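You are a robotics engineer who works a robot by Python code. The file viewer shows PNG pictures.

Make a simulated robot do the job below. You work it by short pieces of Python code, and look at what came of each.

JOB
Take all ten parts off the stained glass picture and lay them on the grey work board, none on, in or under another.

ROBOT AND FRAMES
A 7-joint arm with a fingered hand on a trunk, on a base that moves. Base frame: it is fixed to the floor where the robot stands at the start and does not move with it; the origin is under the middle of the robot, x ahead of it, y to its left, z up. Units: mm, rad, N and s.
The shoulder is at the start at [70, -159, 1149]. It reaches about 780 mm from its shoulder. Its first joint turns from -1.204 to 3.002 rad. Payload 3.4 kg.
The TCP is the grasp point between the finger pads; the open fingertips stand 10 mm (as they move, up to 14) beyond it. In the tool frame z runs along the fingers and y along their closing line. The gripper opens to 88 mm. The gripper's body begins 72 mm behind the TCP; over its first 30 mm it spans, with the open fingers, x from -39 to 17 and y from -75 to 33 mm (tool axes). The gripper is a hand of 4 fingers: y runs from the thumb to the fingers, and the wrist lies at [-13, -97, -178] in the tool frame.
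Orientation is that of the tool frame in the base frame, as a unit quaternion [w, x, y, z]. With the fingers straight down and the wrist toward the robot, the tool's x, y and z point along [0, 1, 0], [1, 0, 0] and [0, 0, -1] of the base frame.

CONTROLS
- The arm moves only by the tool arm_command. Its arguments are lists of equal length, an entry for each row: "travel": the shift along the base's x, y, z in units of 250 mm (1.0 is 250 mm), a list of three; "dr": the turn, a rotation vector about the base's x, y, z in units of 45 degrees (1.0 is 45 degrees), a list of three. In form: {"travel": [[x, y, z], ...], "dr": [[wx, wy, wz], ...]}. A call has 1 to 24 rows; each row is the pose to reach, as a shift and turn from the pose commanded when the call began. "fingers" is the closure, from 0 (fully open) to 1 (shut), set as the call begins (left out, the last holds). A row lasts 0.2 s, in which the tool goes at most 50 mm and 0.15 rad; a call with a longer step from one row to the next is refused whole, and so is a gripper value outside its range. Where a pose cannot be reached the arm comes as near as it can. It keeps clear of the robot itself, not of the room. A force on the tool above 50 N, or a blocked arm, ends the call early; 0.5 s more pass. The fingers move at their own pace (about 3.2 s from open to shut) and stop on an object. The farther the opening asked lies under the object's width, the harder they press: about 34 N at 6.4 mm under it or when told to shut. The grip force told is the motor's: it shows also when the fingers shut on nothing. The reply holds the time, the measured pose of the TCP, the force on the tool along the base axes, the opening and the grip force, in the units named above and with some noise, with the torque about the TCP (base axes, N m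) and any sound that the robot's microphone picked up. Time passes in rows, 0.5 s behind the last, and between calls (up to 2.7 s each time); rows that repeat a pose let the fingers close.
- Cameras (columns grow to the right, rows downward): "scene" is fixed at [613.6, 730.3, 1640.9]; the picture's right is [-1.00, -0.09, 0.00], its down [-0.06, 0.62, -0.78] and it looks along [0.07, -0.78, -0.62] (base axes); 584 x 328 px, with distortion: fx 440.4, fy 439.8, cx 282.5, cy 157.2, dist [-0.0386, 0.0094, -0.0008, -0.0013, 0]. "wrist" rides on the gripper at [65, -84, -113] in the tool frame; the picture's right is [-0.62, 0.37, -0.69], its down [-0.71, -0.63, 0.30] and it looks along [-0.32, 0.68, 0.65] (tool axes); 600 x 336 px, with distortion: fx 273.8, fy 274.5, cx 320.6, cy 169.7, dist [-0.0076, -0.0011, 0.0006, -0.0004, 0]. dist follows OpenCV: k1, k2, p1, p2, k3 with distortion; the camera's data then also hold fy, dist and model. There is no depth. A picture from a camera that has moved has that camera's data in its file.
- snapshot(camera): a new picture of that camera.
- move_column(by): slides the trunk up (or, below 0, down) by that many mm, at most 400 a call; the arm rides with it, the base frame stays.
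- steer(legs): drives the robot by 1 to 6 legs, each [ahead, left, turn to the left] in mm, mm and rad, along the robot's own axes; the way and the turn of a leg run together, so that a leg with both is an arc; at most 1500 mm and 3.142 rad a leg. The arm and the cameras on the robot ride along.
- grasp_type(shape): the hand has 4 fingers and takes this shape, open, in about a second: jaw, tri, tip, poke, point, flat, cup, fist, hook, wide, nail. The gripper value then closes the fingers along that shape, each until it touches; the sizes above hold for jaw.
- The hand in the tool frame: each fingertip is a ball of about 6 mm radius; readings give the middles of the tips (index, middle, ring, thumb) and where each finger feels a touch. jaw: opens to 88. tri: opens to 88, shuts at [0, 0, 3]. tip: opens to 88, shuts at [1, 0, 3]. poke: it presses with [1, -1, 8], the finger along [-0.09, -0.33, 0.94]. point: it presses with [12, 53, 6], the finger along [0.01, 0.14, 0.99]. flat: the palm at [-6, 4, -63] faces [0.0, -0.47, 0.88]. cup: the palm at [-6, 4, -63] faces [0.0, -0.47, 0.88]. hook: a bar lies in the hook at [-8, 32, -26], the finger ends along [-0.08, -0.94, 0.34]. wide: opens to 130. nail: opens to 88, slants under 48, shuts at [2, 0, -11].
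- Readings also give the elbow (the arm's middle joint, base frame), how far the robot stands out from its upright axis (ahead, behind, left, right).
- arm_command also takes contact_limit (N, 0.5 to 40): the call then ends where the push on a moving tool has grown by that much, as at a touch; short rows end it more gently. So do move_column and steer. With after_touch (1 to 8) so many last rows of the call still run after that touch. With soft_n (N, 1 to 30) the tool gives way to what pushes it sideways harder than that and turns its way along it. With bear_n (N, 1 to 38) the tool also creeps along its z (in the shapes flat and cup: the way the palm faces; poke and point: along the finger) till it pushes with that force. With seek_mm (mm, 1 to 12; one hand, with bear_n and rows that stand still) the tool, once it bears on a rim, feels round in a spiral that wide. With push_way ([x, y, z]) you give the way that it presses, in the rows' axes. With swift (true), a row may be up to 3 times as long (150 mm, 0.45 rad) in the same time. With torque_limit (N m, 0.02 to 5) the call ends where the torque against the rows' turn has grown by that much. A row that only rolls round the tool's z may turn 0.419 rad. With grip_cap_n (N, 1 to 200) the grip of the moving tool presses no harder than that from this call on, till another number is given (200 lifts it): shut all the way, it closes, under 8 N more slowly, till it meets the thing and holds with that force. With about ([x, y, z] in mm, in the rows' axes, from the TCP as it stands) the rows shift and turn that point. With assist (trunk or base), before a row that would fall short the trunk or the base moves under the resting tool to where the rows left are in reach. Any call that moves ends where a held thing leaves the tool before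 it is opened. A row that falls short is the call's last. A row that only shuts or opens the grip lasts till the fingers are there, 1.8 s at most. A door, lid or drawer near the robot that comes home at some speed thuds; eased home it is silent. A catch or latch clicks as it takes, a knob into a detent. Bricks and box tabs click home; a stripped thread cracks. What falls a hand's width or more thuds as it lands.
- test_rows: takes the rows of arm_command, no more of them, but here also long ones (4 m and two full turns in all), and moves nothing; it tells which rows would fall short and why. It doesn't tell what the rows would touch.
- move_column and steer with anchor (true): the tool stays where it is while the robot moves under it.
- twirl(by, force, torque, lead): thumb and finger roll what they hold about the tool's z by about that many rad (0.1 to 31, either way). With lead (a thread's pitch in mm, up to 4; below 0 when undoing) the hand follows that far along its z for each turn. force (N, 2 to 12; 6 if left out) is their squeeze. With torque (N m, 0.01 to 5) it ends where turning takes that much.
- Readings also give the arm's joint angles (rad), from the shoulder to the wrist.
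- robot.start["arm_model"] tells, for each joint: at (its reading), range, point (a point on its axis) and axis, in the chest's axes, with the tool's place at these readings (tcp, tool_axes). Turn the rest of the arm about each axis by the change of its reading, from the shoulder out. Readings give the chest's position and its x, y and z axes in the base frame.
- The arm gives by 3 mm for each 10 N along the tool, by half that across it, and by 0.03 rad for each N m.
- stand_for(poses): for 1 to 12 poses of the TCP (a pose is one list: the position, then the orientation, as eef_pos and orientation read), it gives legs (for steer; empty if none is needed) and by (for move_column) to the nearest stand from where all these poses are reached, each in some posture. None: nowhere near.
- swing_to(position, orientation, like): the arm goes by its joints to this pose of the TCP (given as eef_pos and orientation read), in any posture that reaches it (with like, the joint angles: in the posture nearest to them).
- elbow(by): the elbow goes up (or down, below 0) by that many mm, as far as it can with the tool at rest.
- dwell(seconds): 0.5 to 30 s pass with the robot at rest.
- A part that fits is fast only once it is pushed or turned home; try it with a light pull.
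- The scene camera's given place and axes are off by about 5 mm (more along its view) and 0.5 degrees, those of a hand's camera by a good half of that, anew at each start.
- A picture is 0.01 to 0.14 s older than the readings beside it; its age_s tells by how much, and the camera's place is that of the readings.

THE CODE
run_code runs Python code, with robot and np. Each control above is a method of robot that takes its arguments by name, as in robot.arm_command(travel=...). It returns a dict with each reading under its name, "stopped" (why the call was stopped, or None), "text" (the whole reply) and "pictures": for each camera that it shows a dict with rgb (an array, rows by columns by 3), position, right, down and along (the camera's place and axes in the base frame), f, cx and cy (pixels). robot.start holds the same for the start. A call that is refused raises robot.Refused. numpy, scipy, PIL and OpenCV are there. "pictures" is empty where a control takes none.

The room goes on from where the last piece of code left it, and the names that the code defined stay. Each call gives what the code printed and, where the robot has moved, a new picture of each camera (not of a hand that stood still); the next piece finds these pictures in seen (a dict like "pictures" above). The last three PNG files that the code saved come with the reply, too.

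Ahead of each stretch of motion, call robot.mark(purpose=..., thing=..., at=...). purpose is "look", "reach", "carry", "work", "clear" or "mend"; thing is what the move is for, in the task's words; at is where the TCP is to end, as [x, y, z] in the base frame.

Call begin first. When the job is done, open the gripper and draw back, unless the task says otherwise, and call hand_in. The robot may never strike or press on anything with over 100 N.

Request:
begin()

```text
The code runs in /workdir/runs/start0.
time_s: 0.0
eef_pos: [274.3, -435.7, 1168.4]
orientation: [-0.001, 0.707, 0.707, 0.0]
wrist_force: [-0.9, 0.4, 0.2]
wrist_torque: [0.01, 0.0, 0.0]
gripper_width: 87.3
grip_force: 0.1
shape: jaw
fingertips: [[5.2, 49.5, 1.9], [-8.6, 50.0, 3.3], [-22.6, 50.3, -0.9], [-0.3, -50.0, 1.1]]
joint angles: [2.721, -0.101, -1.517, 1.963, -2.04, 1.388, 1.337]
elbow: [185.7, -160.2, 1403.6]
trunk travel left (down, up): [-771.0, 69.0]
robot x, y, heading: [4.2, 2.4, -0.001]
stands out: [338.0, 225.0, 221.0, 491.0]
chest position: [0.3, -1.9, 1147.6]
chest axes: [[1.0, 0.0, 0.0], [0.0, 1.0, 0.0013], [0.0, -0.0013, 1.0]]
at 0 s; pictures: scene, wrist
```

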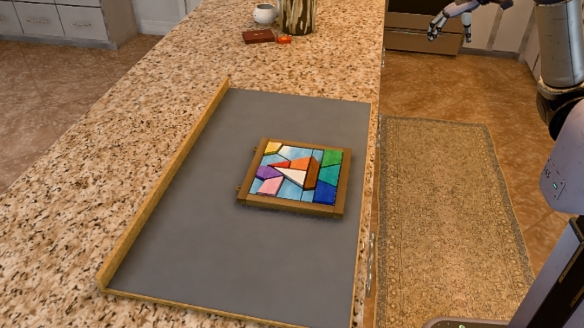

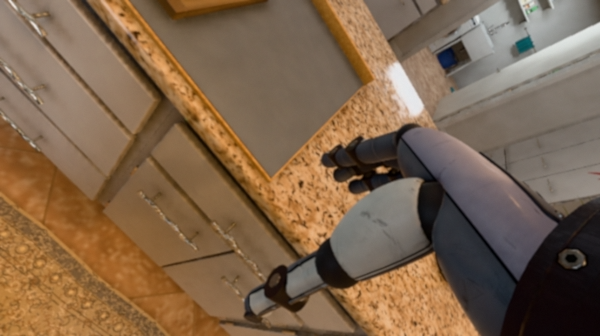

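```python
from PIL import Image
import cv2
s=robot.start
print(s.keys())
for k,v in s['pictures'].items():
    print(k,{a:(b if a!='rgb' else b.shape) for a,b in v.items()})
print(s['arm_model'])
im=s['pictures']['scene']['rgb']
Image.fromarray(im).crop((220,120,370,230)).resize((1200,880),Image.BICUBIC).save('a.png')
Image.fromarray(im).resize((1168,656),Image.BICUBIC).save('b.png')
```

```text
dict_keys(['stopped', 'text', 'time_s', 'eef_pos', 'orientation', 'wrist_force', 'wrist_torque', 'gripper_width', 'grip_force', 'shape', 'fingertips', 'joint angles', 'elbow', 'trunk travel left (down, up)', 'robot x, y, heading', 'stands out', 'chest position', 'chest axes', 'pictures', 'arm_model'])
scene {'position': array([ 613.6,  730.3, 1640.9]), 'right': array([-0.9959, -0.0901,  0.    ]), 'down': array([-0.0559,  0.6182, -0.784 ]), 'along': array([ 0.0707, -0.7808, -0.6207]), 'f': 440.4, 'cx': 282.5, 'cy': 157.2, 'fy': 439.8, 'dist': array([-0.0386,  0.0094, -0.0008, -0.0013,  0.    ]), 'model': 'radial', 'age_s': 0.094, 'rgb': (328, 584, 3)}
wrist {'position': array([ 190.5, -369.9, 1281.2]), 'right': array([ 0.3668, -0.6207,  0.693 ]), 'down': array([-0.6312, -0.7133, -0.3046]), 'along': array([ 0.6834, -0.3257, -0.6534]), 'f': 273.8, 'cx': 320.6, 'cy': 169.7, 'fy': 274.5, 'dist': array([-0.0076, -0.0011,  0.0006, -0.0004,  0.    ]), 'model': 'radial', 'age_s': 0.083, 'rgb': (336, 600, 3)}
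{'at': [2.7201, -0.10158, -1.51721, 1.9628, -2.03977, 1.38806, 1.33762], 'range': [[-1.15192, 2.96706], [-0.40143, 2.56563], [-2.56563, 2.56563], [0.03491, 2.51327], [-2.86234, 2.86234], [-2.00713, 2.00713], [-3.00197, 3.00197]], 'point': [[70.0, -90.7, 0.4], [70.0, -157.3, 0.5], [104.1, -148.7, 76.6], [186.4, -157.0, 256.4], [191.4, -254.7, 254.9], [177.0, -444.9, 199.2], [210.1, -445.0, 155.3]], 'axis': [[0.0, -1.0, 0.0013], [0.9125, -0.0005, -0.4091], [0.407, 0.1025, 0.9077], [0.909, 0.0528, -0.4135], [-0.072, -0.9572, -0.2805], [0.7771, -0.2301, 0.5859], [0.6018, -0.0012, -0.7987]], 'slides': [False, False, False, False, False, False, False], 'tcp': [273.9, -432.6, 21.3], 'tool_axes': [[-0.0001, 1.0, -0.0015], [1.0, 0.0001, 0.0], [0.0, -0.0015, -1.0]]}
at 0 s; pictures: a.png, b.png
```

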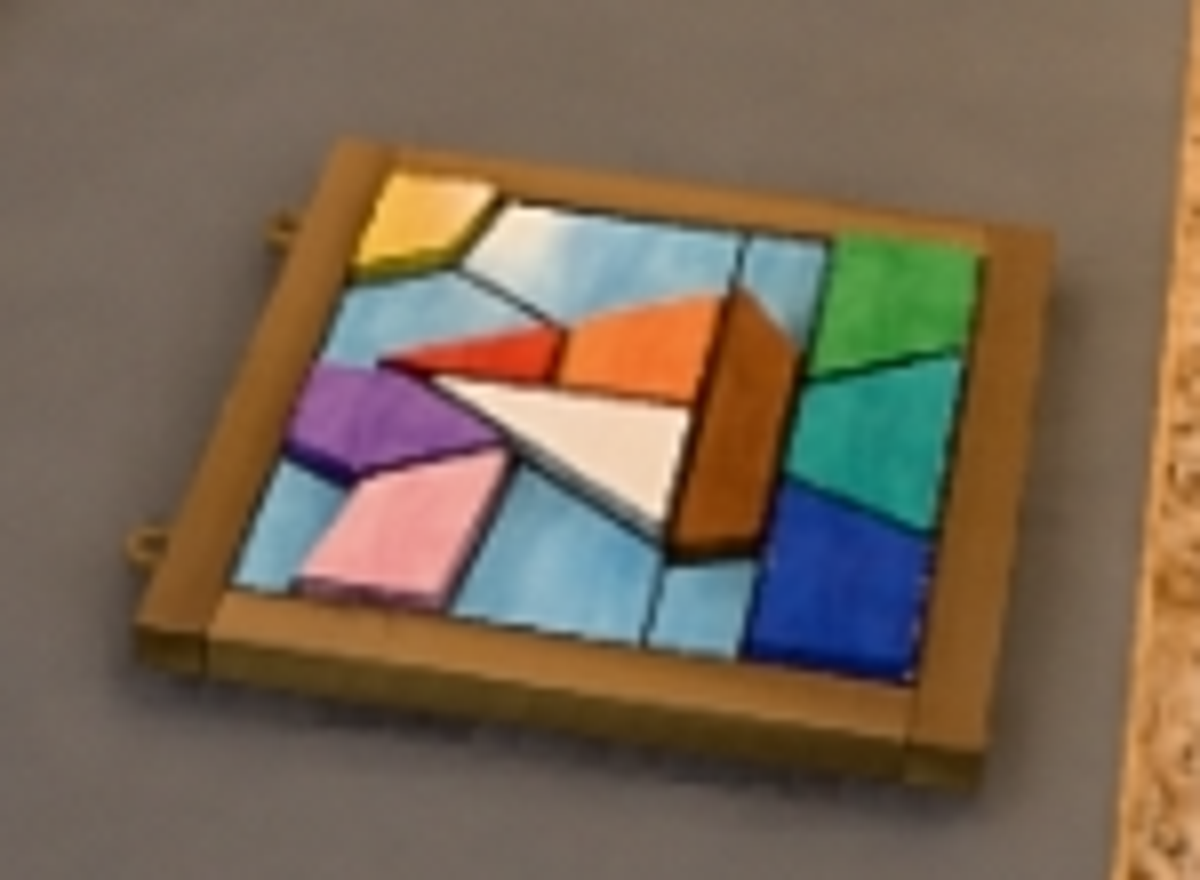

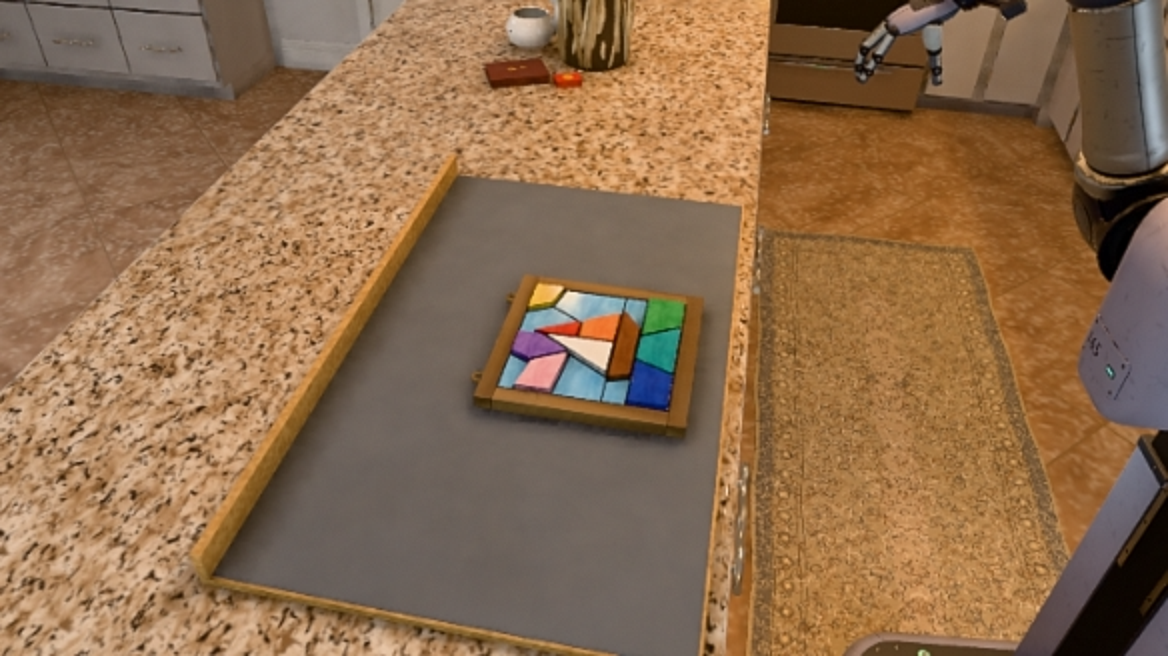

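```python
from scipy.spatial.transform import Rotation as Rot
def K(c): return np.array([[c['f'],0,c['cx']],[0,c['fy'],c['cy']],[0,0,1.]])
def Rc(c): return np.array([c['right'],c['down'],c['along']]).T
def ray(c,uv):
    p=cv2.undistortPoints(np.array(uv,float).reshape(-1,1,2),K(c),np.array(c['dist'])).reshape(-1,2)
    d=np.c_[p,np.ones(len(p))]@Rc(c).T
    return d/np.linalg.norm(d,axis=1)[:,None]
def onz(c,uv,z):
    d=ray(c,uv); t=(z-c['position'][2])/d[:,2]
    return c['position']+d*t[:,None]
def proj(c,P):
    P=np.array(P,float).reshape(-1,3)
    q=(P-c['position'])@np.linalg.inv(Rc(c)).T
    uv,_=cv2.projectPoints(q,np.zeros(3),np.zeros(3),K(c),np.array(c['dist']))
    return uv.reshape(-1,2)
def tri(obs):
    A=np.zeros((3,3));b=np.zeros(3)
    for c,uv in obs:
        d=ray(c,uv)[0];M=np.eye(3)-np.outer(d,d);A+=M;b+=M@c['position']
    P=np.linalg.solve(A,b)
    return P,[np.round(proj(c,P)[0]-np.array(uv),2) for c,uv in obs]
def snap(cam,n=6):
    cs=[robot.snapshot(camera=cam)['pictures'][cam] for i in range(n)]
    c=dict(cs[-1]); c['rgb']=np.mean([x['rgb'].astype(float) for x in cs],0).round().astype(np.uint8)
    for k in ['position','right','down','along']: c[k]=np.mean([x[k] for x in cs],0)
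    return c
def crop(c,box,s,name):
    Image.fromarray(c['rgb']).crop(box).resize(((box[2]-box[0])*s,(box[3]-box[1])*s),Image.BICUBIC).save(name)
S0=snap('scene',10);W0=snap('wrist',6)
crop(S0,(220,120,370,230),8,'a.png')
crop(W0,(100,0,400,200),4,'b.png')
crop(S0,(200,60,400,160),6,'c.png')
print(tri([(S0,(370.5,103)),(W0,(272,178))]))
print(tri([(S0,(229,88)),(W0,(363,85))]))
r=robot.snapshot(camera='scene');print(r['text'])
```

```text
(array([ 451.37767049, -471.53666099,  928.24994192]), [array([-1.43, -1.94]), array([-4.57,  1.24])])
(array([ 904.53899509, -521.55747544,  929.97264444]), [array([-0.59, -1.87]), array([-2.25,  0.52])])
taken
at 0 s; pictures: a.png, b.png, c.png
```

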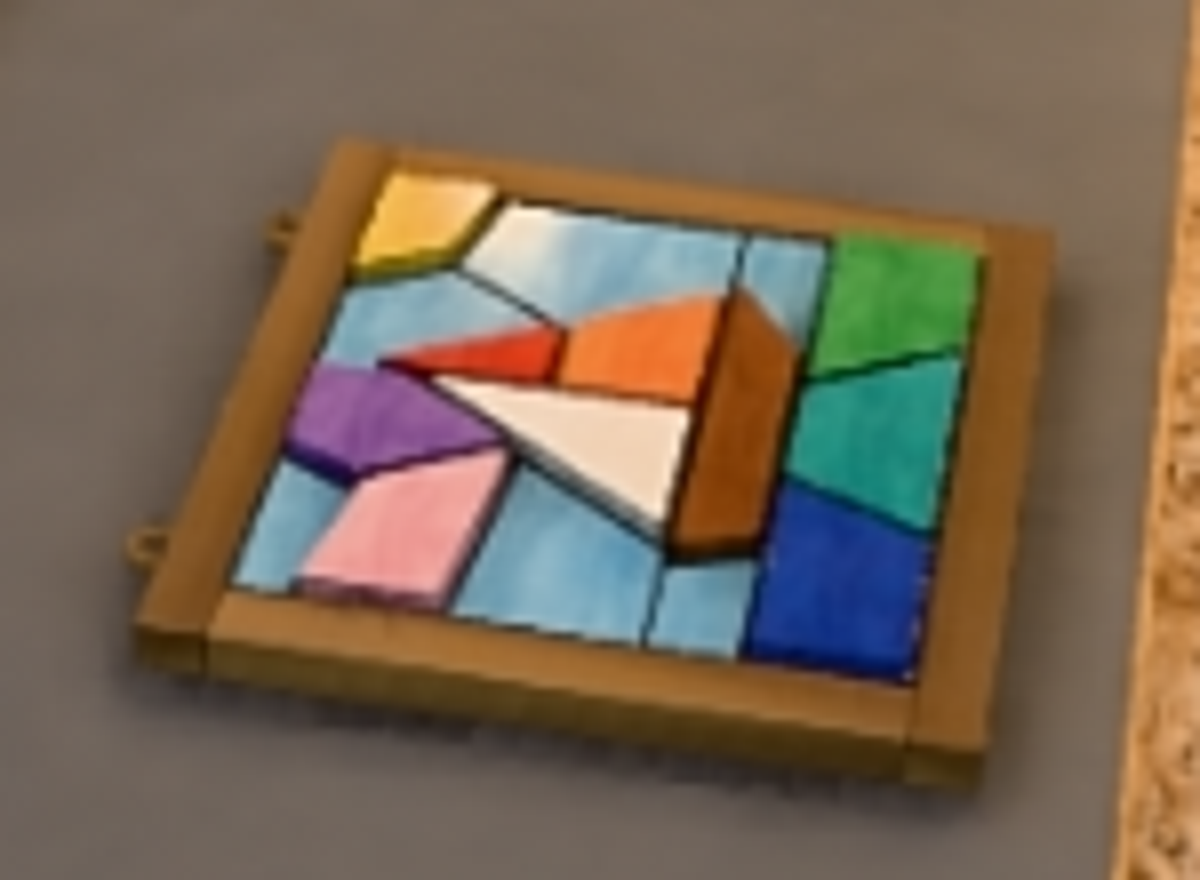

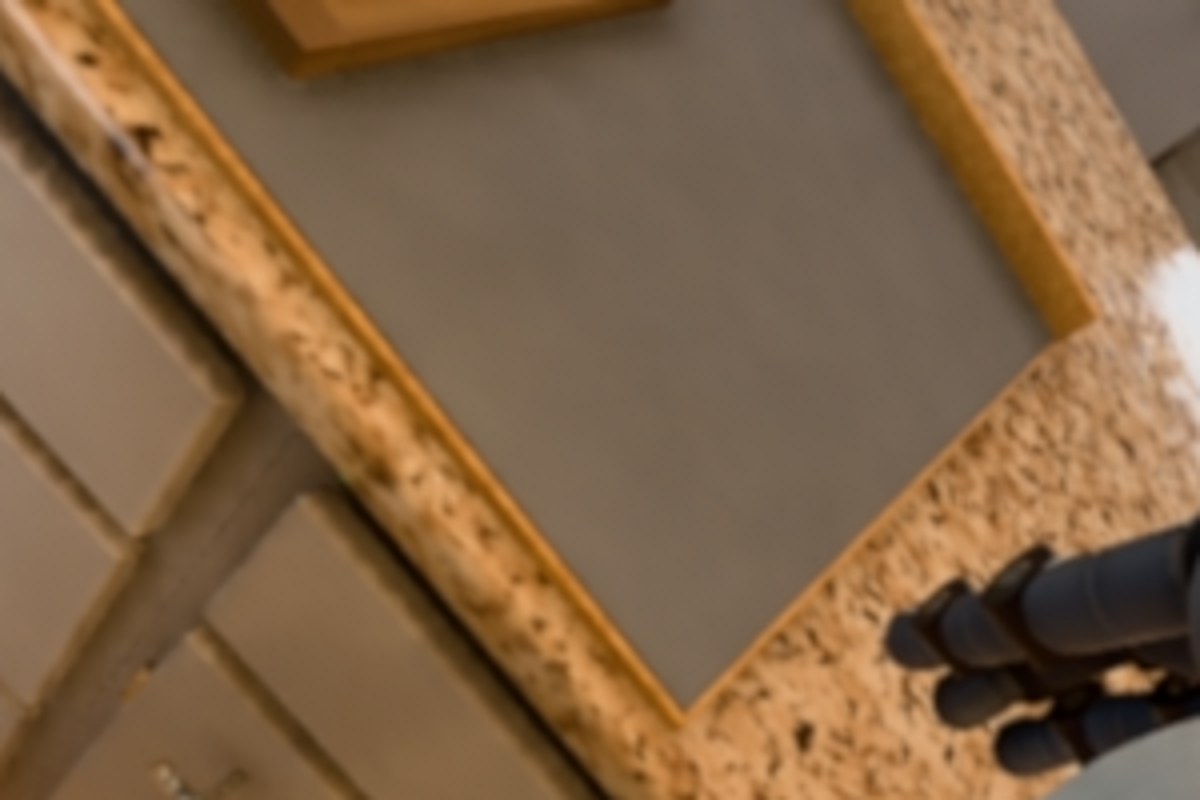

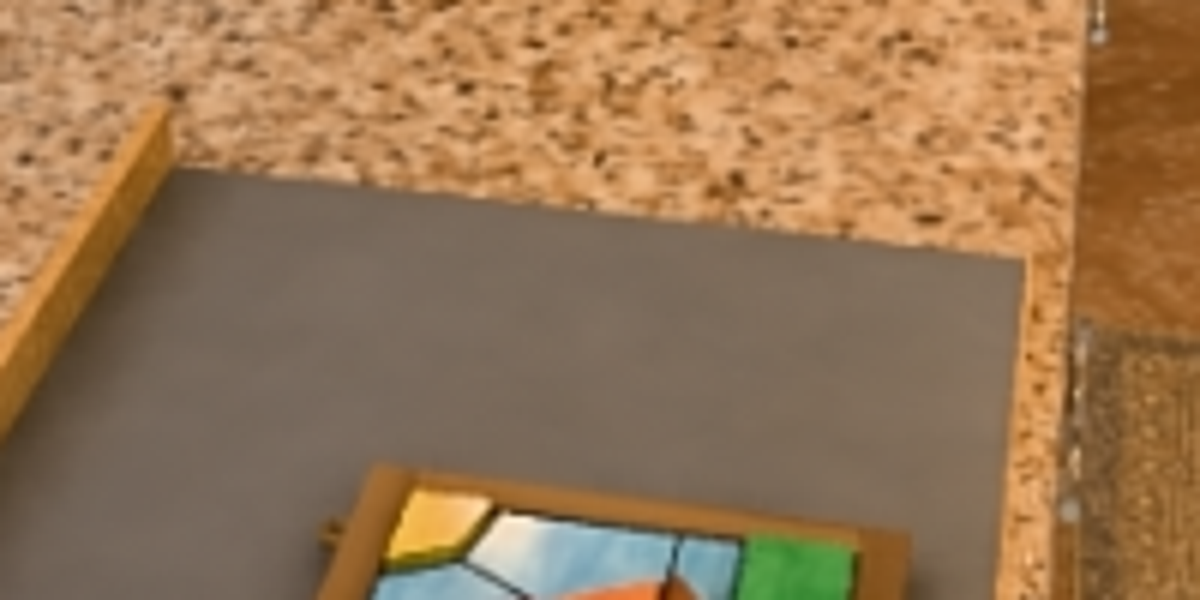

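```python
def cp(box,s,pts): return (np.array(pts,float)+0.5)/s-0.5+np.array(box[:2])
B=(220,120,370,230)
print(tri([(S0,cp(B,8,(1058,232))),(W0,cp((100,0),4,(305,52)))]))
fr=cp(B,8,[(340,137),(1058,232),(985,752),(135,622)])
for z in (940,948,955):
    P=onz(S0,fr,z);print(z,P.round(1),np.linalg.norm(P-np.roll(P,1,0),axis=1))
print(onz(S0,cp(B,8,[(980,790),(140,665)]),930))
print(onz(S0,[(370.5,103),(229,88),(106,288),(350,327)],930))
def top(c,z,x0,x1,y0,y1,s,name=None,grid=20):
    # picture: up = +x, left = +y
    W=int((y1-y0)*s);H=int((x1-x0)*s)
    yy,xx=np.meshgrid(y1-(np.arange(W))/s,x1-(np.arange(H))/s)
    P=np.stack([xx,yy,np.full_like(xx,z)],-1).reshape(-1,3)
    q=(P-c['position'])@np.linalg.inv(Rc(c)).T
    a=q[:,0]/q[:,2];b=q[:,1]/q[:,2];k1,k2,p1,p2,k3=c['dist'];r2=a*a+b*b
    f=1+k1*r2+k2*r2*r2
    u=(a*f+2*p1*a*b+p2*(r2+2*a*a))*c['f']+c['cx'];v=(b*f+p1*(r2+2*b*b)+2*p2*a*b)*c['fy']+c['cy']
    u[q[:,2]<=0]=-99
    im=cv2.remap(c['rgb'],u.reshape(H,W).astype(np.float32),v.reshape(H,W).astype(np.float32),cv2.INTER_CUBIC)
    im=np.ascontiguousarray(im)
    if grid:
        ov=im.copy()
        for x in range(int(np.ceil(x0/grid))*grid,int(x1)+1,grid):
            cv2.line(ov,(0,int((x1-x)*s)),(W,int((x1-x)*s)),(255,255,255),1)
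        for y in range(int(np.ceil(y0/grid))*grid,int(y1)+1,grid):
            cv2.line(ov,(int((y1-y)*s),0),(int((y1-y)*s),H),(255,255,255),1)
        im=cv2.addWeighted(im,.8,ov,.2,0)
        for x in range(int(np.ceil(x0/grid))*grid,int(x1)+1,grid): cv2.putText(im,str(x),(2,int((x1-x)*s)-2),0,.4,(255,255,255),1)
        for y in range(int(np.ceil(y0/grid))*grid,int(y1)+1,grid): cv2.putText(im,str(y),(int((y1-y)*s)+2,12),0,.4,(255,255,255),1)
    if name: Image.fromarray(im).save(name)
    return im
top(S0,955,500,820,-210,110,3,'a.png');top(S0,930,400,1000,-600,400,1.2,'b.png',50);
```

```text
(array([ 520.08709492, -204.14870803,  945.7427739 ]), [array([-1.75, -1.8 ]), array([-4.9 ,  0.52])])
940 [[ 757.  -236.1  940. ]
 [ 515.  -204.3  940. ]
 [ 542.8   36.8  940. ]
 [ 785.5    6.4  940. ]] [244.25359606 244.12925552 242.75411611 244.6345471 ]
948 [[ 755.4 -225.1  948. ]
 [ 516.1 -193.7  948. ]
 [ 543.6   44.7  948. ]
 [ 783.6   14.7  948. ]] [241.46571081 241.34278948 239.98334578 241.84231372]
955 [[ 753.9 -215.5  955. ]
 [ 517.1 -184.3  955. ]
 [ 544.3   51.7  955. ]
 [ 781.8   21.9  955. ]] [239.02631122 238.9046317  237.55892173 239.39910951]
[[543.37686472  41.76768444 930.        ]
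 [783.47000791  13.68184859 930.        ]]
[[ 448.1111554  -457.33347634  930.        ]
 [ 900.31534129 -509.49094159  930.        ]
 [ 992.4312244   266.2267839   930.        ]
 [ 532.91262348  304.7649214   930.        ]]
at 0 s; pictures: a.png, b.png
```

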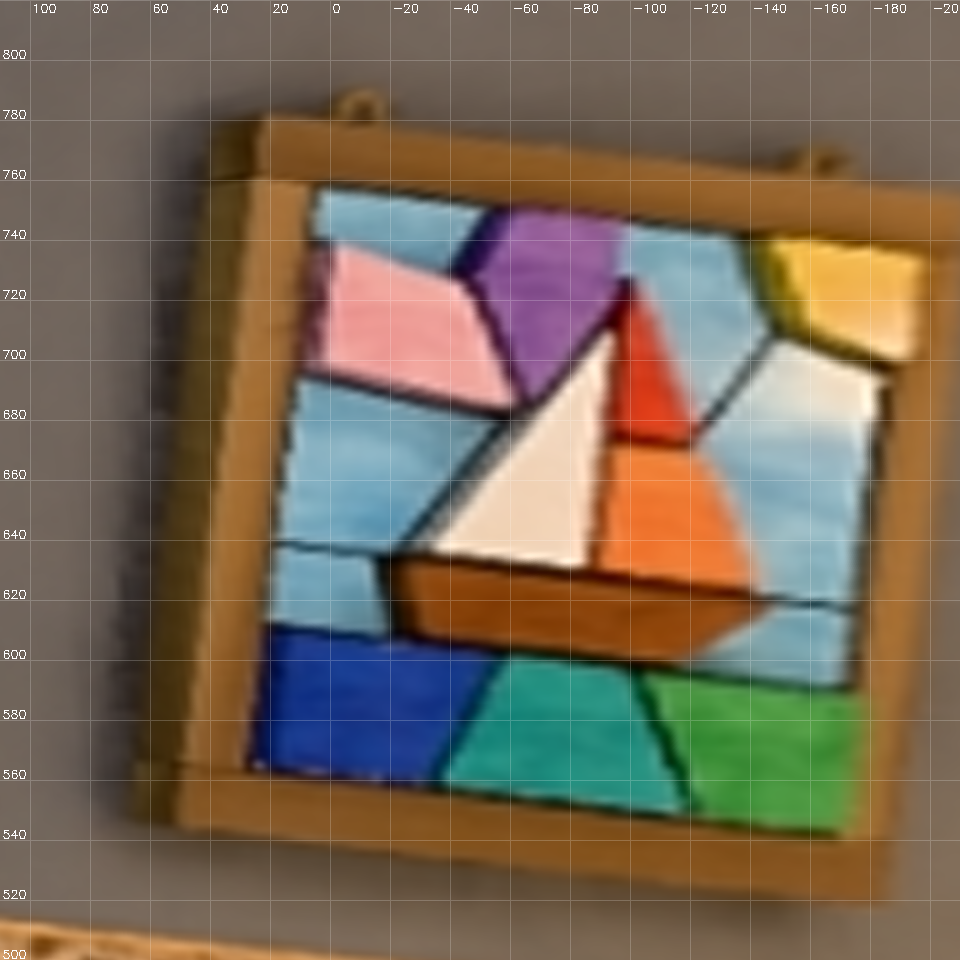

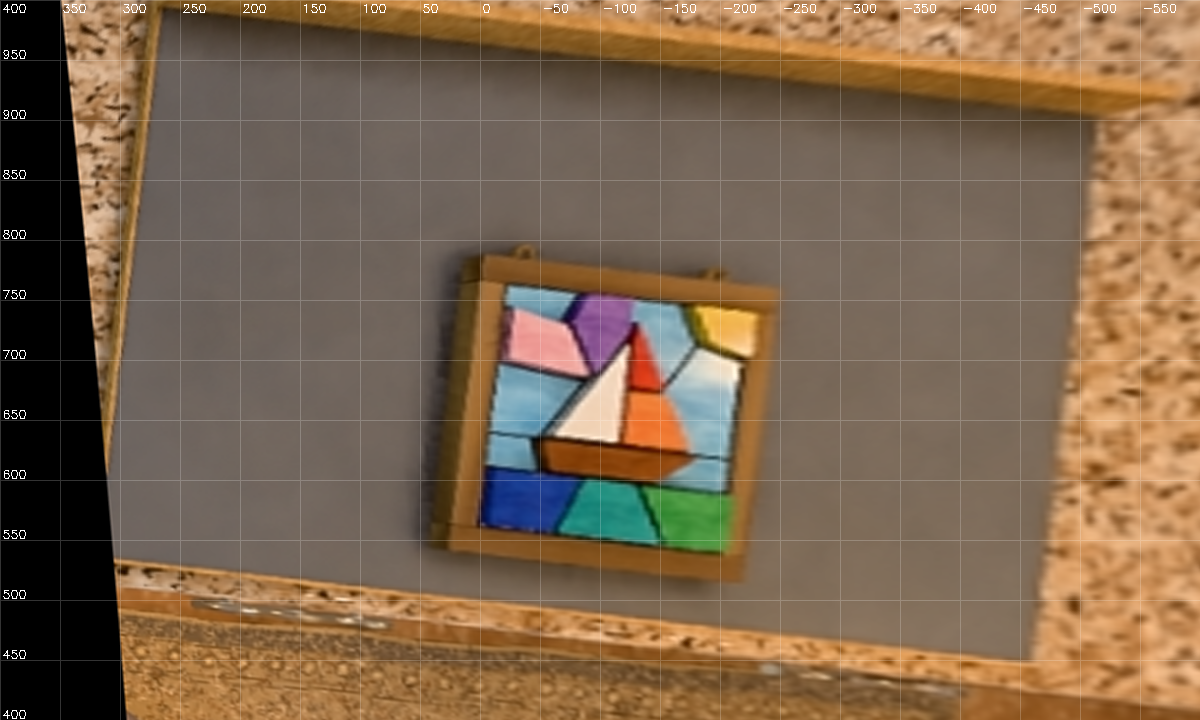

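```python
R0=np.array([[0,1,0],[1,0,0],[0,0,-1.]]).T
def Ryaw(deg): return Rot.from_euler('z',deg,degrees=True).as_matrix()@R0
def quat(R):
    q=Rot.from_matrix(R).as_quat();return [q[3],q[0],q[1],q[2]]
def Rq(q): return Rot.from_quat([q[1],q[2],q[3],q[0]]).as_matrix()
c=[((570,-150,957),-7),((585,0,957),-7),((712,-25,957),-14),((722,-170,957),-12),((575,-80,957),88),((690,-105,957),98),((660,-70,957),67),((725,-70,957),55),((560,-380,937),-7),((700,-380,937),-7),((620,150,937),-7),((720,130,937),60)]
r=robot.stand_for(poses=[list(p)+quat(Ryaw(a)) for p,a in c]);print(r['text'] if 'text' in r else r)
r=robot.stand_for(poses=[list(p)+quat(Ryaw(a)) for p,a in c[:10]]);print(r['text'] if 'text' in r else r)
for p,a in c:
    print(p,a,robot.stand_for(poses=[list(p)+quat(Ryaw(a))])['text'])
print(onz(S0,[(379,110),(372,230),(364,327)],920))
crop(S0,(340,200,584,328),5,'a.png')
```

```text
legs: [[150.0, 0.0, 0.0], [0.0, 0.0, 0.262]]
by: -100.0
legs: [[150.0, 0.0, 0.0], [0.0, 0.0, 0.262]]
by: -100.0
(570, -150, 957) -7 legs: []
by: 0.0
(585, 0, 957) -7 legs: []
by: 0.0
(712, -25, 957) -14 legs: [[150.0, 0.0, 0.0]]
by: 0.0
(722, -170, 957) -12 legs: [[150.0, 0.0, 0.0]]
by: 0.0
(575, -80, 957) 88 legs: [[75.0, 0.0, 0.0]]
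by: 0.0
(690, -105, 957) 98 legs: [[150.0, -75.0, 0.0], [0.0, 0.0, 0.262]]
by: 0.0
(660, -70, 957) 67 legs: [[150.0, 0.0, 0.0]]
by: 0.0
(725, -70, 957) 55 legs: [[150.0, 0.0, 0.0]]
by: 0.0
(560, -380, 937) -7 legs: []
by: 0.0
(700, -380, 937) -7 legs: [[150.0, 0.0, 0.0]]
by: 0.0
(620, 150, 937) -7 legs: [[75.0, 75.0, 0.0]]
by: 0.0
(720, 130, 937) 60 legs: [[150.0, 0.0, 0.0], [0.0, 0.0, 0.262]]
by: 0.0
[[ 422.51738837 -435.10505314  920.        ]
 [ 477.5111867    61.7176919   920.        ]
 [ 506.8672992   296.6904384   920.        ]]
at 0 s; pictures: scene, wrist, a.png
```

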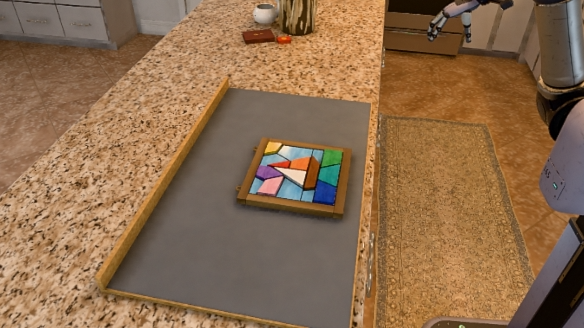

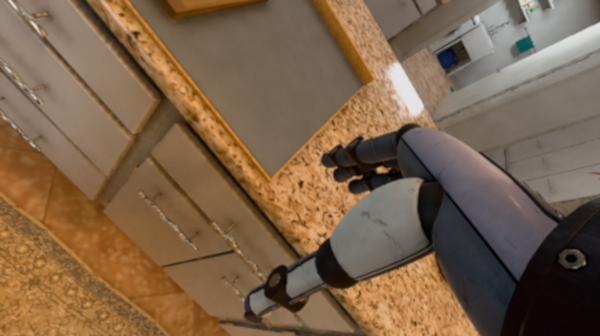

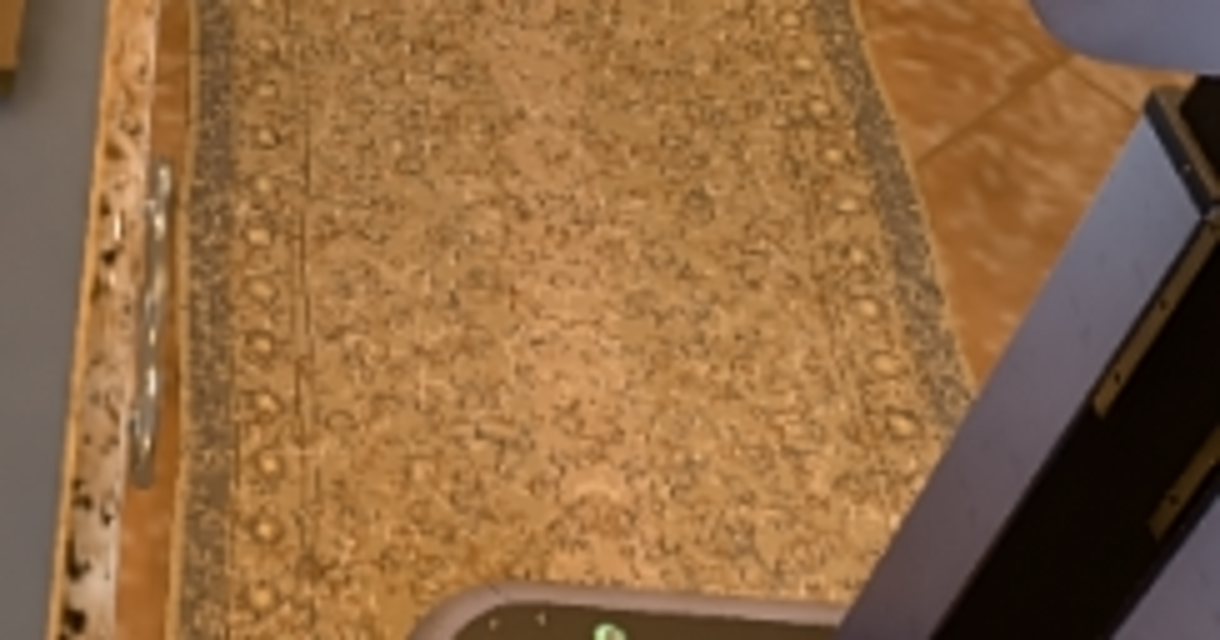

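```python
for z in (150,200,250,300,350): print(z,onz(S0,[(421,327),(442,316.5),(505,321)],z).round(0).tolist())
AM=robot.start['arm_model']
def fk(q):
    R=np.eye(3);t=np.zeros(3);pts=[]
    for i in range(7):
        p=np.array(AM['point'][i]);pts.append(R@p+t)
        Ri=Rot.from_rotvec(np.array(AM['axis'][i])*(q[i]-AM['at'][i])).as_matrix()
        t=t+R@(p-Ri@p);R=R@Ri
    return R@np.array(AM['tcp'])+t,R@np.array(AM['tool_axes']).T,np.array(pts)
from scipy.optimize import least_squares
rg=np.array(AM['range'])
def ik(P,R,base,q0):
    Rb=Rot.from_euler('z',base[3]).as_matrix();Pl=Rb.T@(np.array(P)-np.array(base[:3]));Rl=Rb.T@R
    def f(q):
        p,r,_=fk(q);return np.r_[p-Pl,200*Rot.from_matrix(r@Rl.T).as_rotvec(),0.3*(q-q0),1*((q-rg.mean(1))/(rg[:,1]-rg[:,0])*2)**3]
    s=least_squares(f,np.clip(q0,rg[:,0]+.01,rg[:,1]-.01),bounds=(rg[:,0],rg[:,1]))
    return s.x,np.linalg.norm(s.fun[:6]),Rb@fk(s.x)[2][3]+base[:3]
for base in ([150,0,1148,.262],[150,-30,1100,.2],[170,0,1100,0]):
    print(base)
    for p,a in c:
        q,e,el=ik(p,Ryaw(a),np.array(base,float),np.array(AM['at']));print(p,a,q.round(2),round(e,1),el.round(0))
```

```text
150 [[182.0, -184.0, 150.0], [97.0, -234.0, 150.0], [-138.0, -233.0, 150.0]]
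200 [[197.0, -153.0, 200.0], [114.0, -202.0, 200.0], [-112.0, -201.0, 200.0]]
250 [[211.0, -122.0, 250.0], [131.0, -169.0, 250.0], [-87.0, -168.0, 250.0]]
300 [[226.0, -92.0, 300.0], [149.0, -137.0, 300.0], [-62.0, -136.0, 300.0]]
350 [[240.0, -61.0, 350.0], [166.0, -105.0, 350.0], [-37.0, -104.0, 350.0]]
[150, 0, 1148, 0.262]
(570, -150, 957) -7 [ 2.79 -0.06 -0.37  2.51 -0.39  0.31  0.51] 12.2 [ 373.  -97. 1403.]
(585, 0, 957) -7 [ 2.55  0.46  0.5   2.38 -1.96 -0.95  2.2 ] 0.0 [ 446. -199. 1347.]
(712, -25, 957) -14 [ 2.5   0.12  0.16  1.91 -1.58 -0.48  1.94] 0.0 [ 448. -113. 1355.]
(722, -170, 957) -12 [ 2.49 -0.02 -0.42  1.95 -1.12  0.14  1.39] 0.0 [ 444.  -91. 1355.]
(575, -80, 957) 88 [ 2.58  0.   -0.45  2.12 -2.    1.01  0.58] 0.0 [ 427. -102. 1371.]
(690, -105, 957) 98 [ 2.23  0.06 -0.53  1.47 -2.11  1.33  0.72] 0.0 [ 493. -103. 1300.]
(660, -70, 957) 67 [ 2.49  0.03 -0.39  1.91 -1.86  0.86  0.9 ] 0.0 [ 448. -104. 1354.]
(725, -70, 957) 55 [ 2.37  0.04 -0.39  1.69 -1.83  0.79  1.16] 0.0 [ 469.  -98. 1331.]
(560, -380, 937) -7 [ 2.21  0.2  -1.19  2.15 -1.19  1.09  1.  ] 0.0 [ 494. -155. 1300.]
(700, -380, 937) -7 [ 2.12  0.22 -1.02  1.68 -1.33  0.83  1.44] 0.0 [ 508. -154. 1276.]
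(620, 150, 937) -7 [ 2.28  0.02  0.72  1.86 -1.67 -0.95  2.13] 0.0 [ 474.  -61. 1314.]
(720, 130, 937) 60 [ 2.27 -0.11  0.06  1.49 -2.07  0.46  1.57] 0.0 [ 473.  -41. 1304.]
[150, -30, 1100, 0.2]
(570, -150, 957) -7 [ 2.97 -0.38 -0.23  2.51 -1.16  0.27  1.5 ] 3.9 [ 302.  -59. 1354.]
(585, 0, 957) -7 [ 2.59  0.37  0.69  2.27 -1.69 -0.97  2.02] 0.0 [ 421. -221. 1317.]
(712, -25, 957) -14 [ 2.52  0.15  0.38  1.81 -1.39 -0.68  1.7 ] 0.0 [ 436. -165. 1311.]
(722, -170, 957) -12 [ 2.55 -0.26 -0.41  1.91 -1.93  0.25  2.35] 0.0 [ 408.  -75. 1313.]
(575, -80, 957) 88 [ 2.73 -0.04 -0.27  2.09 -2.12  0.98  0.83] 0.0 [ 383. -140. 1346.]
(690, -105, 957) 98 [ 2.34 -0.01 -0.4   1.44 -2.19  1.33  0.89] 0.0 [ 467. -135. 1276.]
(660, -70, 957) 67 [ 2.61 -0.02 -0.24  1.87 -2.02  0.82  1.15] 0.0 [ 413. -138. 1327.]
(725, -70, 957) 55 [ 2.47 -0.04 -0.26  1.64 -2.    0.77  1.4 ] 0.0 [ 440. -128. 1303.]
(560, -380, 937) -7 [ 2.36 -0.03 -1.16  2.25 -1.32  1.    1.13] 0.0 [ 454. -147. 1292.]
(700, -380, 937) -7 [ 2.27  0.05 -0.96  1.75 -1.48  0.76  1.58] 0.0 [ 476. -164. 1267.]
(620, 150, 937) -7 [ 2.29 -0.05  0.87  1.7  -1.52 -1.05  1.95] 0.0 [ 460.  -92. 1270.]
(720, 130, 937) 60 [ 2.32 -0.24  0.11  1.36 -2.25  0.54  1.88] 0.0 [ 450.  -59. 1264.]
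[170, 0, 1100, 0]
(570, -150, 957) -7 [ 2.97 -0.4  -0.11  2.49 -1.1   0.34  1.39] 7.2 [ 313.  -51. 1350.]
(585, 0, 957) -7 [ 2.54  0.3   0.83  2.26 -1.71 -0.95  1.99] 0.0 [ 411. -220. 1314.]
(712, -25, 957) -14 [ 2.45  0.13  0.58  1.79 -1.47 -0.74  1.68] 0.0 [ 436. -176. 1301.]
(722, -170, 957) -12 [ 2.58 -0.31 -0.24  1.87 -2.01  0.24  2.39] 0.0 [ 407.  -78. 1313.]
(575, -80, 957) 88 [ 2.72 -0.02 -0.08  2.05 -2.23  0.94  0.88] 0.0 [ 380. -154. 1344.]
(690, -105, 957) 98 [ 2.33 -0.06 -0.21  1.37 -2.29  1.31  0.93] 0.0 [ 462. -146. 1272.]
(660, -70, 957) 67 [ 2.59 -0.03 -0.04  1.82 -2.13  0.79  1.21] 0.0 [ 410. -150. 1324.]
(725, -70, 957) 55 [ 2.46 -0.08 -0.07  1.59 -2.12  0.74  1.45] 0.0 [ 437. -138. 1300.]
(560, -380, 937) -7 [ 2.47 -0.06 -0.95  2.18 -1.39  0.87  1.13] 0.0 [ 428. -164. 1310.]
(700, -380, 937) -7 [ 2.33  0.02 -0.74  1.67 -1.62  0.66  1.62] 0.0 [ 458. -182. 1276.]
(620, 150, 937) -7 [ 2.24 -0.12  1.03  1.72 -1.6  -1.1   1.93] 0.0 [ 464.  -99. 1260.]
(720, 130, 937) 60 [ 2.33 -0.31  0.28  1.34 -2.37  0.53  1.92] 0.0 [ 450.  -63. 1262.]
at 0 s; pictures: none, as the robot has not moved
```

```python
for base in ([100,0,1148,0],[100,0,1100,0],[110,30,1148,0]):
    print(base)
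    for p,a in c+[((570,-150,1020),-7),((620,-300,940),90),((650,-380,940),60),((600,130,940),90)]:
        q,e,el=ik(p,Ryaw(a),np.array(base,float),np.array(AM['at']));print(p,a,q.round(2),round(e,1),el.round(0))
```

```text
[100, 0, 1148, 0]
(570, -150, 957) -7 [ 2.68 -0.2  -0.07  2.23 -0.38  0.21  0.62] 0.0 [ 319. -103. 1381.]
(585, 0, 957) -7 [ 2.4   0.14  0.65  2.01 -1.8  -0.76  1.97] 0.0 [ 376. -180. 1339.]
(712, -25, 957) -14 [ 2.21  0.03  0.51  1.44 -1.4  -0.66  1.53] 0.0 [ 410. -151. 1295.]
(722, -170, 957) -12 [ 2.25 -0.33 -0.37  1.52 -2.04  0.3   2.53] 0.0 [ 395.  -76. 1296.]
(575, -80, 957) 88 [ 2.42 -0.03 -0.09  1.73 -2.2   0.97  0.89] 0.0 [ 376. -151. 1340.]
(690, -105, 957) 98 [ 1.93 -0.08 -0.37  0.82 -2.14  1.46  1.05] 0.0 [ 441. -146. 1223.]
(660, -70, 957) 67 [ 2.29 -0.06 -0.09  1.46 -2.11  0.84  1.25] 0.0 [ 399. -142. 1310.]
(725, -70, 957) 55 [ 2.13 -0.12 -0.17  1.16 -2.09  0.84  1.54] 0.0 [ 421. -130. 1272.]
(560, -380, 937) -7 [ 2.34  0.06 -0.75  1.95 -1.3   0.69  1.16] 0.0 [ 384. -194. 1327.]
(700, -380, 937) -7 [ 2.06  0.07 -0.71  1.31 -1.65  0.64  1.82] 0.0 [ 426. -195. 1259.]
(620, 150, 937) -7 [ 2.03 -0.16  0.94  1.44 -1.69 -1.03  1.79] 0.0 [ 421.  -89. 1254.]
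(720, 130, 937) 60 [ 1.94 -0.39  0.03  0.79 -2.37  0.72  2.01] 0.0 [ 422.  -51. 1215.]
(570, -150, 1020) -7 [ 2.87 -0.18 -0.06  2.22 -1.79  0.09  2.  ] 0.0 [ 270. -108. 1406.]
(620, -300, 940) 90 [ 1.99  0.18 -0.64  1.07 -2.09  1.55  0.69] 0.0 [ 428. -224. 1238.]
(650, -380, 940) 60 [ 1.89  0.33 -0.77  0.87 -1.85  1.46  1.06] 0.0 [ 421. -267. 1210.]
(600, 130, 940) 90 [ 2.22 -0.25  0.33  1.35 -2.39  0.73  1.41] 0.0 [ 401.  -78. 1288.]
[100, 0, 1100, 0]
(570, -150, 957) -7 [ 2.83 -0.15 -0.04  2.23 -1.04  0.06  1.24] 0.0 [ 281. -116. 1355.]
(585, 0, 957) -7 [ 2.51  0.19  0.69  2.01 -1.62 -0.79  1.8 ] 0.0 [ 353. -193. 1311.]
(712, -25, 957) -14 [ 2.29  0.06  0.55  1.43 -1.29 -0.73  1.4 ] 0.0 [ 396. -159. 1267.]
(722, -170, 957) -12 [ 2.34 -0.37 -0.43  1.51 -2.14  0.42  2.65] 0.0 [ 379.  -67. 1265.]
(575, -80, 957) 88 [ 2.53 -0.05 -0.1   1.72 -2.25  1.05  0.99] 0.0 [ 353. -147. 1314.]
(690, -105, 957) 98 [ 2.02 -0.07 -0.37  0.81 -2.16  1.53  1.11] 0.0 [ 434. -147. 1197.]
(660, -70, 957) 67 [ 2.39 -0.08 -0.11  1.46 -2.16  0.92  1.35] 0.0 [ 382. -137. 1284.]
(725, -70, 957) 55 [ 2.21 -0.13 -0.2   1.15 -2.13  0.92  1.63] 0.0 [ 409. -126. 1245.]
(560, -380, 937) -7 [ 2.44 -0.01 -0.81  1.95 -1.48  0.72  1.34] 0.0 [ 366. -175. 1301.]
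(700, -380, 937) -7 [ 2.12  0.02 -0.79  1.32 -1.71  0.73  1.93] 0.0 [ 419. -182. 1229.]
(620, 150, 937) -7 [ 2.14 -0.15  0.97  1.44 -1.56 -1.05  1.71] 0.0 [ 408.  -93. 1235.]
(720, 130, 937) 60 [ 2.04 -0.39  0.04  0.8  -2.39  0.8   2.07] 0.0 [ 414.  -51. 1191.]
(570, -150, 1020) -7 [ 2.97 -0.4  -0.18  2.17 -2.03  0.38  2.32] 0.7 [ 243.  -52. 1351.]
(620, -300, 940) 90 [ 2.09  0.17 -0.66  1.07 -2.14  1.61  0.74] 0.0 [ 418. -222. 1216.]
(650, -380, 940) 60 [ 1.99  0.32 -0.8   0.88 -1.9   1.51  1.11] 0.0 [ 415. -264. 1188.]
(600, 130, 940) 90 [ 2.32 -0.25  0.34  1.35 -2.42  0.81  1.49] 0.0 [ 384.  -79. 1265.]
[110, 30, 1148, 0]
(570, -150, 957) -7 [ 2.68 -0.14 -0.15  2.27 -0.52  0.26  0.66] 0.0 [ 329.  -91. 1384.]
(585, 0, 957) -7 [ 2.44  0.22  0.6   2.11 -1.87 -0.74  2.  ] 0.0 [ 376. -174. 1344.]
(712, -25, 957) -14 [ 2.27  0.06  0.43  1.54 -1.42 -0.58  1.56] 0.0 [ 410. -132. 1309.]
(722, -170, 957) -12 [ 2.28 -0.25 -0.37  1.56 -1.96  0.28  2.36] 0.0 [ 405.  -68. 1306.]
(575, -80, 957) 88 [ 2.43 -0.02 -0.17  1.77 -2.19  1.02  0.81] 0.0 [ 383. -127. 1343.]
(690, -105, 957) 98 [ 1.97 -0.04 -0.4   0.89 -2.14  1.48  0.97] 0.0 [ 448. -127. 1232.]
(660, -70, 957) 67 [ 2.31 -0.04 -0.15  1.51 -2.08  0.89  1.17] 0.0 [ 406. -121. 1315.]
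(725, -70, 957) 55 [ 2.16 -0.08 -0.21  1.23 -2.05  0.86  1.45] 0.0 [ 428. -111. 1279.]
(560, -380, 937) -7 [ 2.28  0.09 -0.84  1.89 -1.33  0.79  1.18] 0.0 [ 402. -174. 1315.]
(700, -380, 937) -7 [ 2.02  0.11 -0.78  1.28 -1.6   0.71  1.79] 0.0 [ 438. -178. 1249.]
(620, 150, 937) -7 [ 2.11 -0.1   0.88  1.59 -1.7  -0.97  1.86] 0.0 [ 426.  -77. 1275.]
(720, 130, 937) 60 [ 2.04 -0.32  0.09  0.99 -2.33  0.66  1.87] 0.0 [ 429.  -37. 1242.]
(570, -150, 1020) -7 [ 2.9  -0.05 -0.11  2.25 -1.64  0.04  1.71] 0.0 [ 275. -116. 1413.]
(620, -300, 940) 90 [ 1.97  0.24 -0.69  1.02 -2.1   1.6   0.65] 0.0 [ 435. -211. 1231.]
(650, -380, 940) 60 [ 1.84  0.42 -0.79  0.76 -1.85  1.51  1.07] 0.0 [ 424. -259. 1196.]
(600, 130, 940) 90 [ 2.27 -0.2   0.31  1.47 -2.34  0.72  1.31] 0.0 [ 406.  -63. 1303.]
at 0 s; pictures: none, as the robot has not moved
```

```python
last=robot.start
def show(r):
    global last
    last=r
    print({k:(np.round(r[k],3).tolist() if isinstance(r[k],(np.ndarray,list)) else r[k]) for k in ['time_s','stopped','eef_pos','wrist_force','gripper_width','grip_force'] if k in r})
    for l in r['text'].split('\n'):
        if not l.startswith(('time_s','eef_pos','orientation','wrist_force','wrist_torque','gripper_width','grip_force','elbow','trunk','robot x','stands','chest','shape','at ')): print('   ',l)
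    return r
def pose(): return np.array(last['eef_pos'],float),Rq(last['orientation'])
def path_rows(wps,R1=None,step=35,astep=.12,rnd=20,turn=(0,1),P0=None,Ra=None,minrows=1):
    p,Rm=pose()
    if P0 is not None: p=np.array(P0,float)
    if Ra is not None: Rm=Ra
    pts=[p]+[np.array(w,float) for w in wps]
    d=[pts[0]]
    for i in range(1,len(pts)-1):
        a,b,c_=pts[i-1],pts[i],pts[i+1]
        la,lc=np.linalg.norm(b-a),np.linalg.norm(c_-b)
        A=b+(a-b)*min(rnd/la,.5);C=b+(c_-b)*min(rnd/lc,.5)
        for t in np.linspace(0,1,9): d.append((1-t)**2*A+2*t*(1-t)*b+t*t*C)
    d.append(pts[-1]);d=np.array(d)
    s=np.r_[0,np.cumsum(np.linalg.norm(np.diff(d,axis=0),axis=1))]
    rv=np.zeros(3) if R1 is None else Rot.from_matrix(R1@Rm.T).as_rotvec()
    n=int(min(24,max(minrows,np.ceil(1.3*s[-1]/step),np.ceil(1.3*np.linalg.norm(rv)/astep/(turn[1]-turn[0])))))
    t=np.arange(1,n+1)/n;u=t-0.3*np.sin(2*np.pi*t)/(2*np.pi)
    P=np.array([np.interp(u*s[-1],s,d[:,k]) for k in range(3)]).T
    w=np.clip((u-turn[0])/(turn[1]-turn[0]),0,1)
    return ((P-p)/250).tolist(),(w[:,None]*rv/(np.pi/4)).tolist()
def go(wps,R1=None,step=35,astep=.12,rnd=20,turn=(0,1),minrows=1,hold=0,**kw):
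    tr,dr=path_rows(wps,R1,step,astep,rnd,turn,minrows=minrows)
    tr+= [tr[-1]]*hold;dr+=[dr[-1]]*hold
    return show(robot.arm_command(travel=tr,dr=dr,**kw))
robot.mark(purpose='reach',thing='green part',at=[570,-150,1030])
show(robot.steer(legs=[[100,0,0]]))
show(robot.grasp_type(shape='nail'))
tr,dr=path_rows([(570,-150,1030)],Ryaw(-7));print(robot.test_rows(travel=tr,dr=dr)['text'])
```

```text
{'time_s': 1.6, 'stopped': None, 'eef_pos': [374.8, -436.1, 1167.9], 'wrist_force': [0.2, 0.1, 0.5], 'gripper_width': 87.7, 'grip_force': 0.1}
    fingertips: [[5.2, 49.5, 1.9], [-8.6, 50.0, 3.3], [-22.6, 50.3, -0.9], [-0.3, -50.0, 1.1]]
    joint angles: [2.721, -0.099, -1.517, 1.96, -2.04, 1.389, 1.339]
{'time_s': 2.5, 'stopped': None, 'eef_pos': [373.5, -436.0, 1168.2], 'wrist_force': [0.1, 0.0, 0.4], 'gripper_width': 82.9, 'grip_force': 0.1}
    fingertips: [[0.2, 49.2, 1.4], [-8.2, -2.9, -37.8], [-21.2, -5.0, -44.3], [-0.3, -50.0, 1.1]]
    joint angles: [2.721, -0.101, -1.518, 1.962, -2.04, 1.389, 1.339]
would fall short: row 5, 6, 7, 8, 9, 10, 11, 12, 13, 14 (row 5: the arm would meet the robot's body; short by 19.0 mm and 0.0 rad; another posture of the arm reaches the last pose; with assist the robot looks for a place from which the rows are in reach)
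fingertips at the last pose, as now bent (base frame): [[619.0, -155.0, 1029.0], [567.0, -156.0, 1069.0], [563.0, -169.0, 1075.0], [521.0, -143.0, 1030.0]]
at 2 s; pictures: scene, wrist
```

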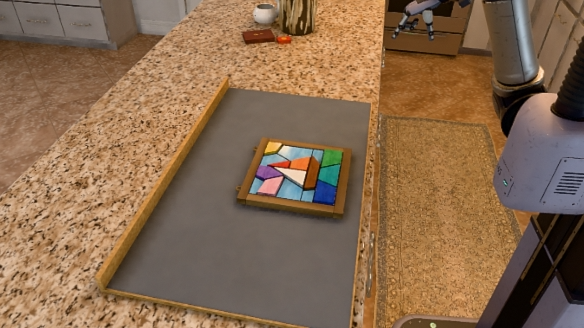

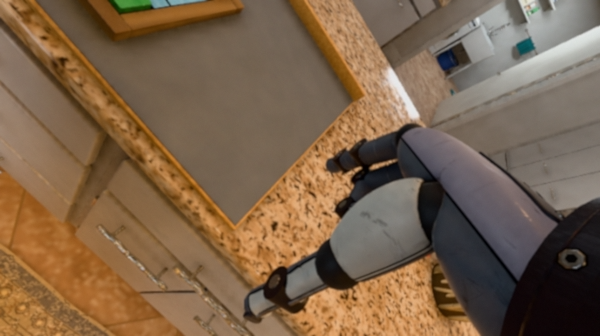

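```python
W1=snap('wrist',3)
for w in ([(580,-400,1080),(570,-150,1030)],[(620,-380,1080),(600,-130,1030)],[(620,-380,1080),(600,-130,1030),(570,-150,990),(570,-150,955)],[(650,-380,1080),(640,-100,1040),(585,0,1020),(585,0,955)]):
    tr,dr=path_rows(w,Ryaw(-7),rnd=100);print(w,len(tr),robot.test_rows(travel=tr,dr=dr)['text'])
```

```text
[(580, -400, 1080), (570, -150, 1030)] 17 would fall short: row 11 (row 11: the arm would meet the robot's body; short by 22.0 mm and 0.0 rad; another posture of the arm reaches the last pose; with assist the robot looks for a place from which the rows are in reach)
fingertips at the last pose, as now bent (base frame): [[619.0, -155.0, 1029.0], [567.0, -156.0, 1069.0], [563.0, -169.0, 1075.0], [521.0, -143.0, 1030.0]]
[(620, -380, 1080), (600, -130, 1030)] 19 would fall short: row 19 (row 19: the arm would meet the robot's body; short by 7.0 mm and 0.0 rad; another posture of the arm reaches the last pose; with assist the robot looks for a place from which the rows are in reach)
fingertips at the last pose, as now bent (base frame): [[649.0, -135.0, 1029.0], [597.0, -136.0, 1069.0], [593.0, -149.0, 1075.0], [551.0, -123.0, 1030.0]]
[(620, -380, 1080), (600, -130, 1030), (570, -150, 990), (570, -150, 955)] 21 every row is in reach
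fingertips at the last pose, as now bent (base frame): [[619.0, -155.0, 954.0], [567.0, -156.0, 994.0], [563.0, -169.0, 1000.0], [521.0, -143.0, 955.0]]
[(650, -380, 1080), (640, -100, 1040), (585, 0, 1020), (585, 0, 955)] 24 would fall short: row 16, 18, 19, 20, 21, 22, 23, 24 (row 16: the arm would meet the robot's body; short by 34.0 mm and 0.0 rad; the last pose is in reach with the trunk moved by -50.0 mm; with assist the robot looks for a place from which the rows are in reach)
fingertips at the last pose, as now bent (base frame): [[634.0, -5.0, 954.0], [582.0, -6.0, 994.0], [578.0, -19.0, 1000.0], [536.0, 7.0, 955.0]]
at 2 s; pictures: scene, wrist
```

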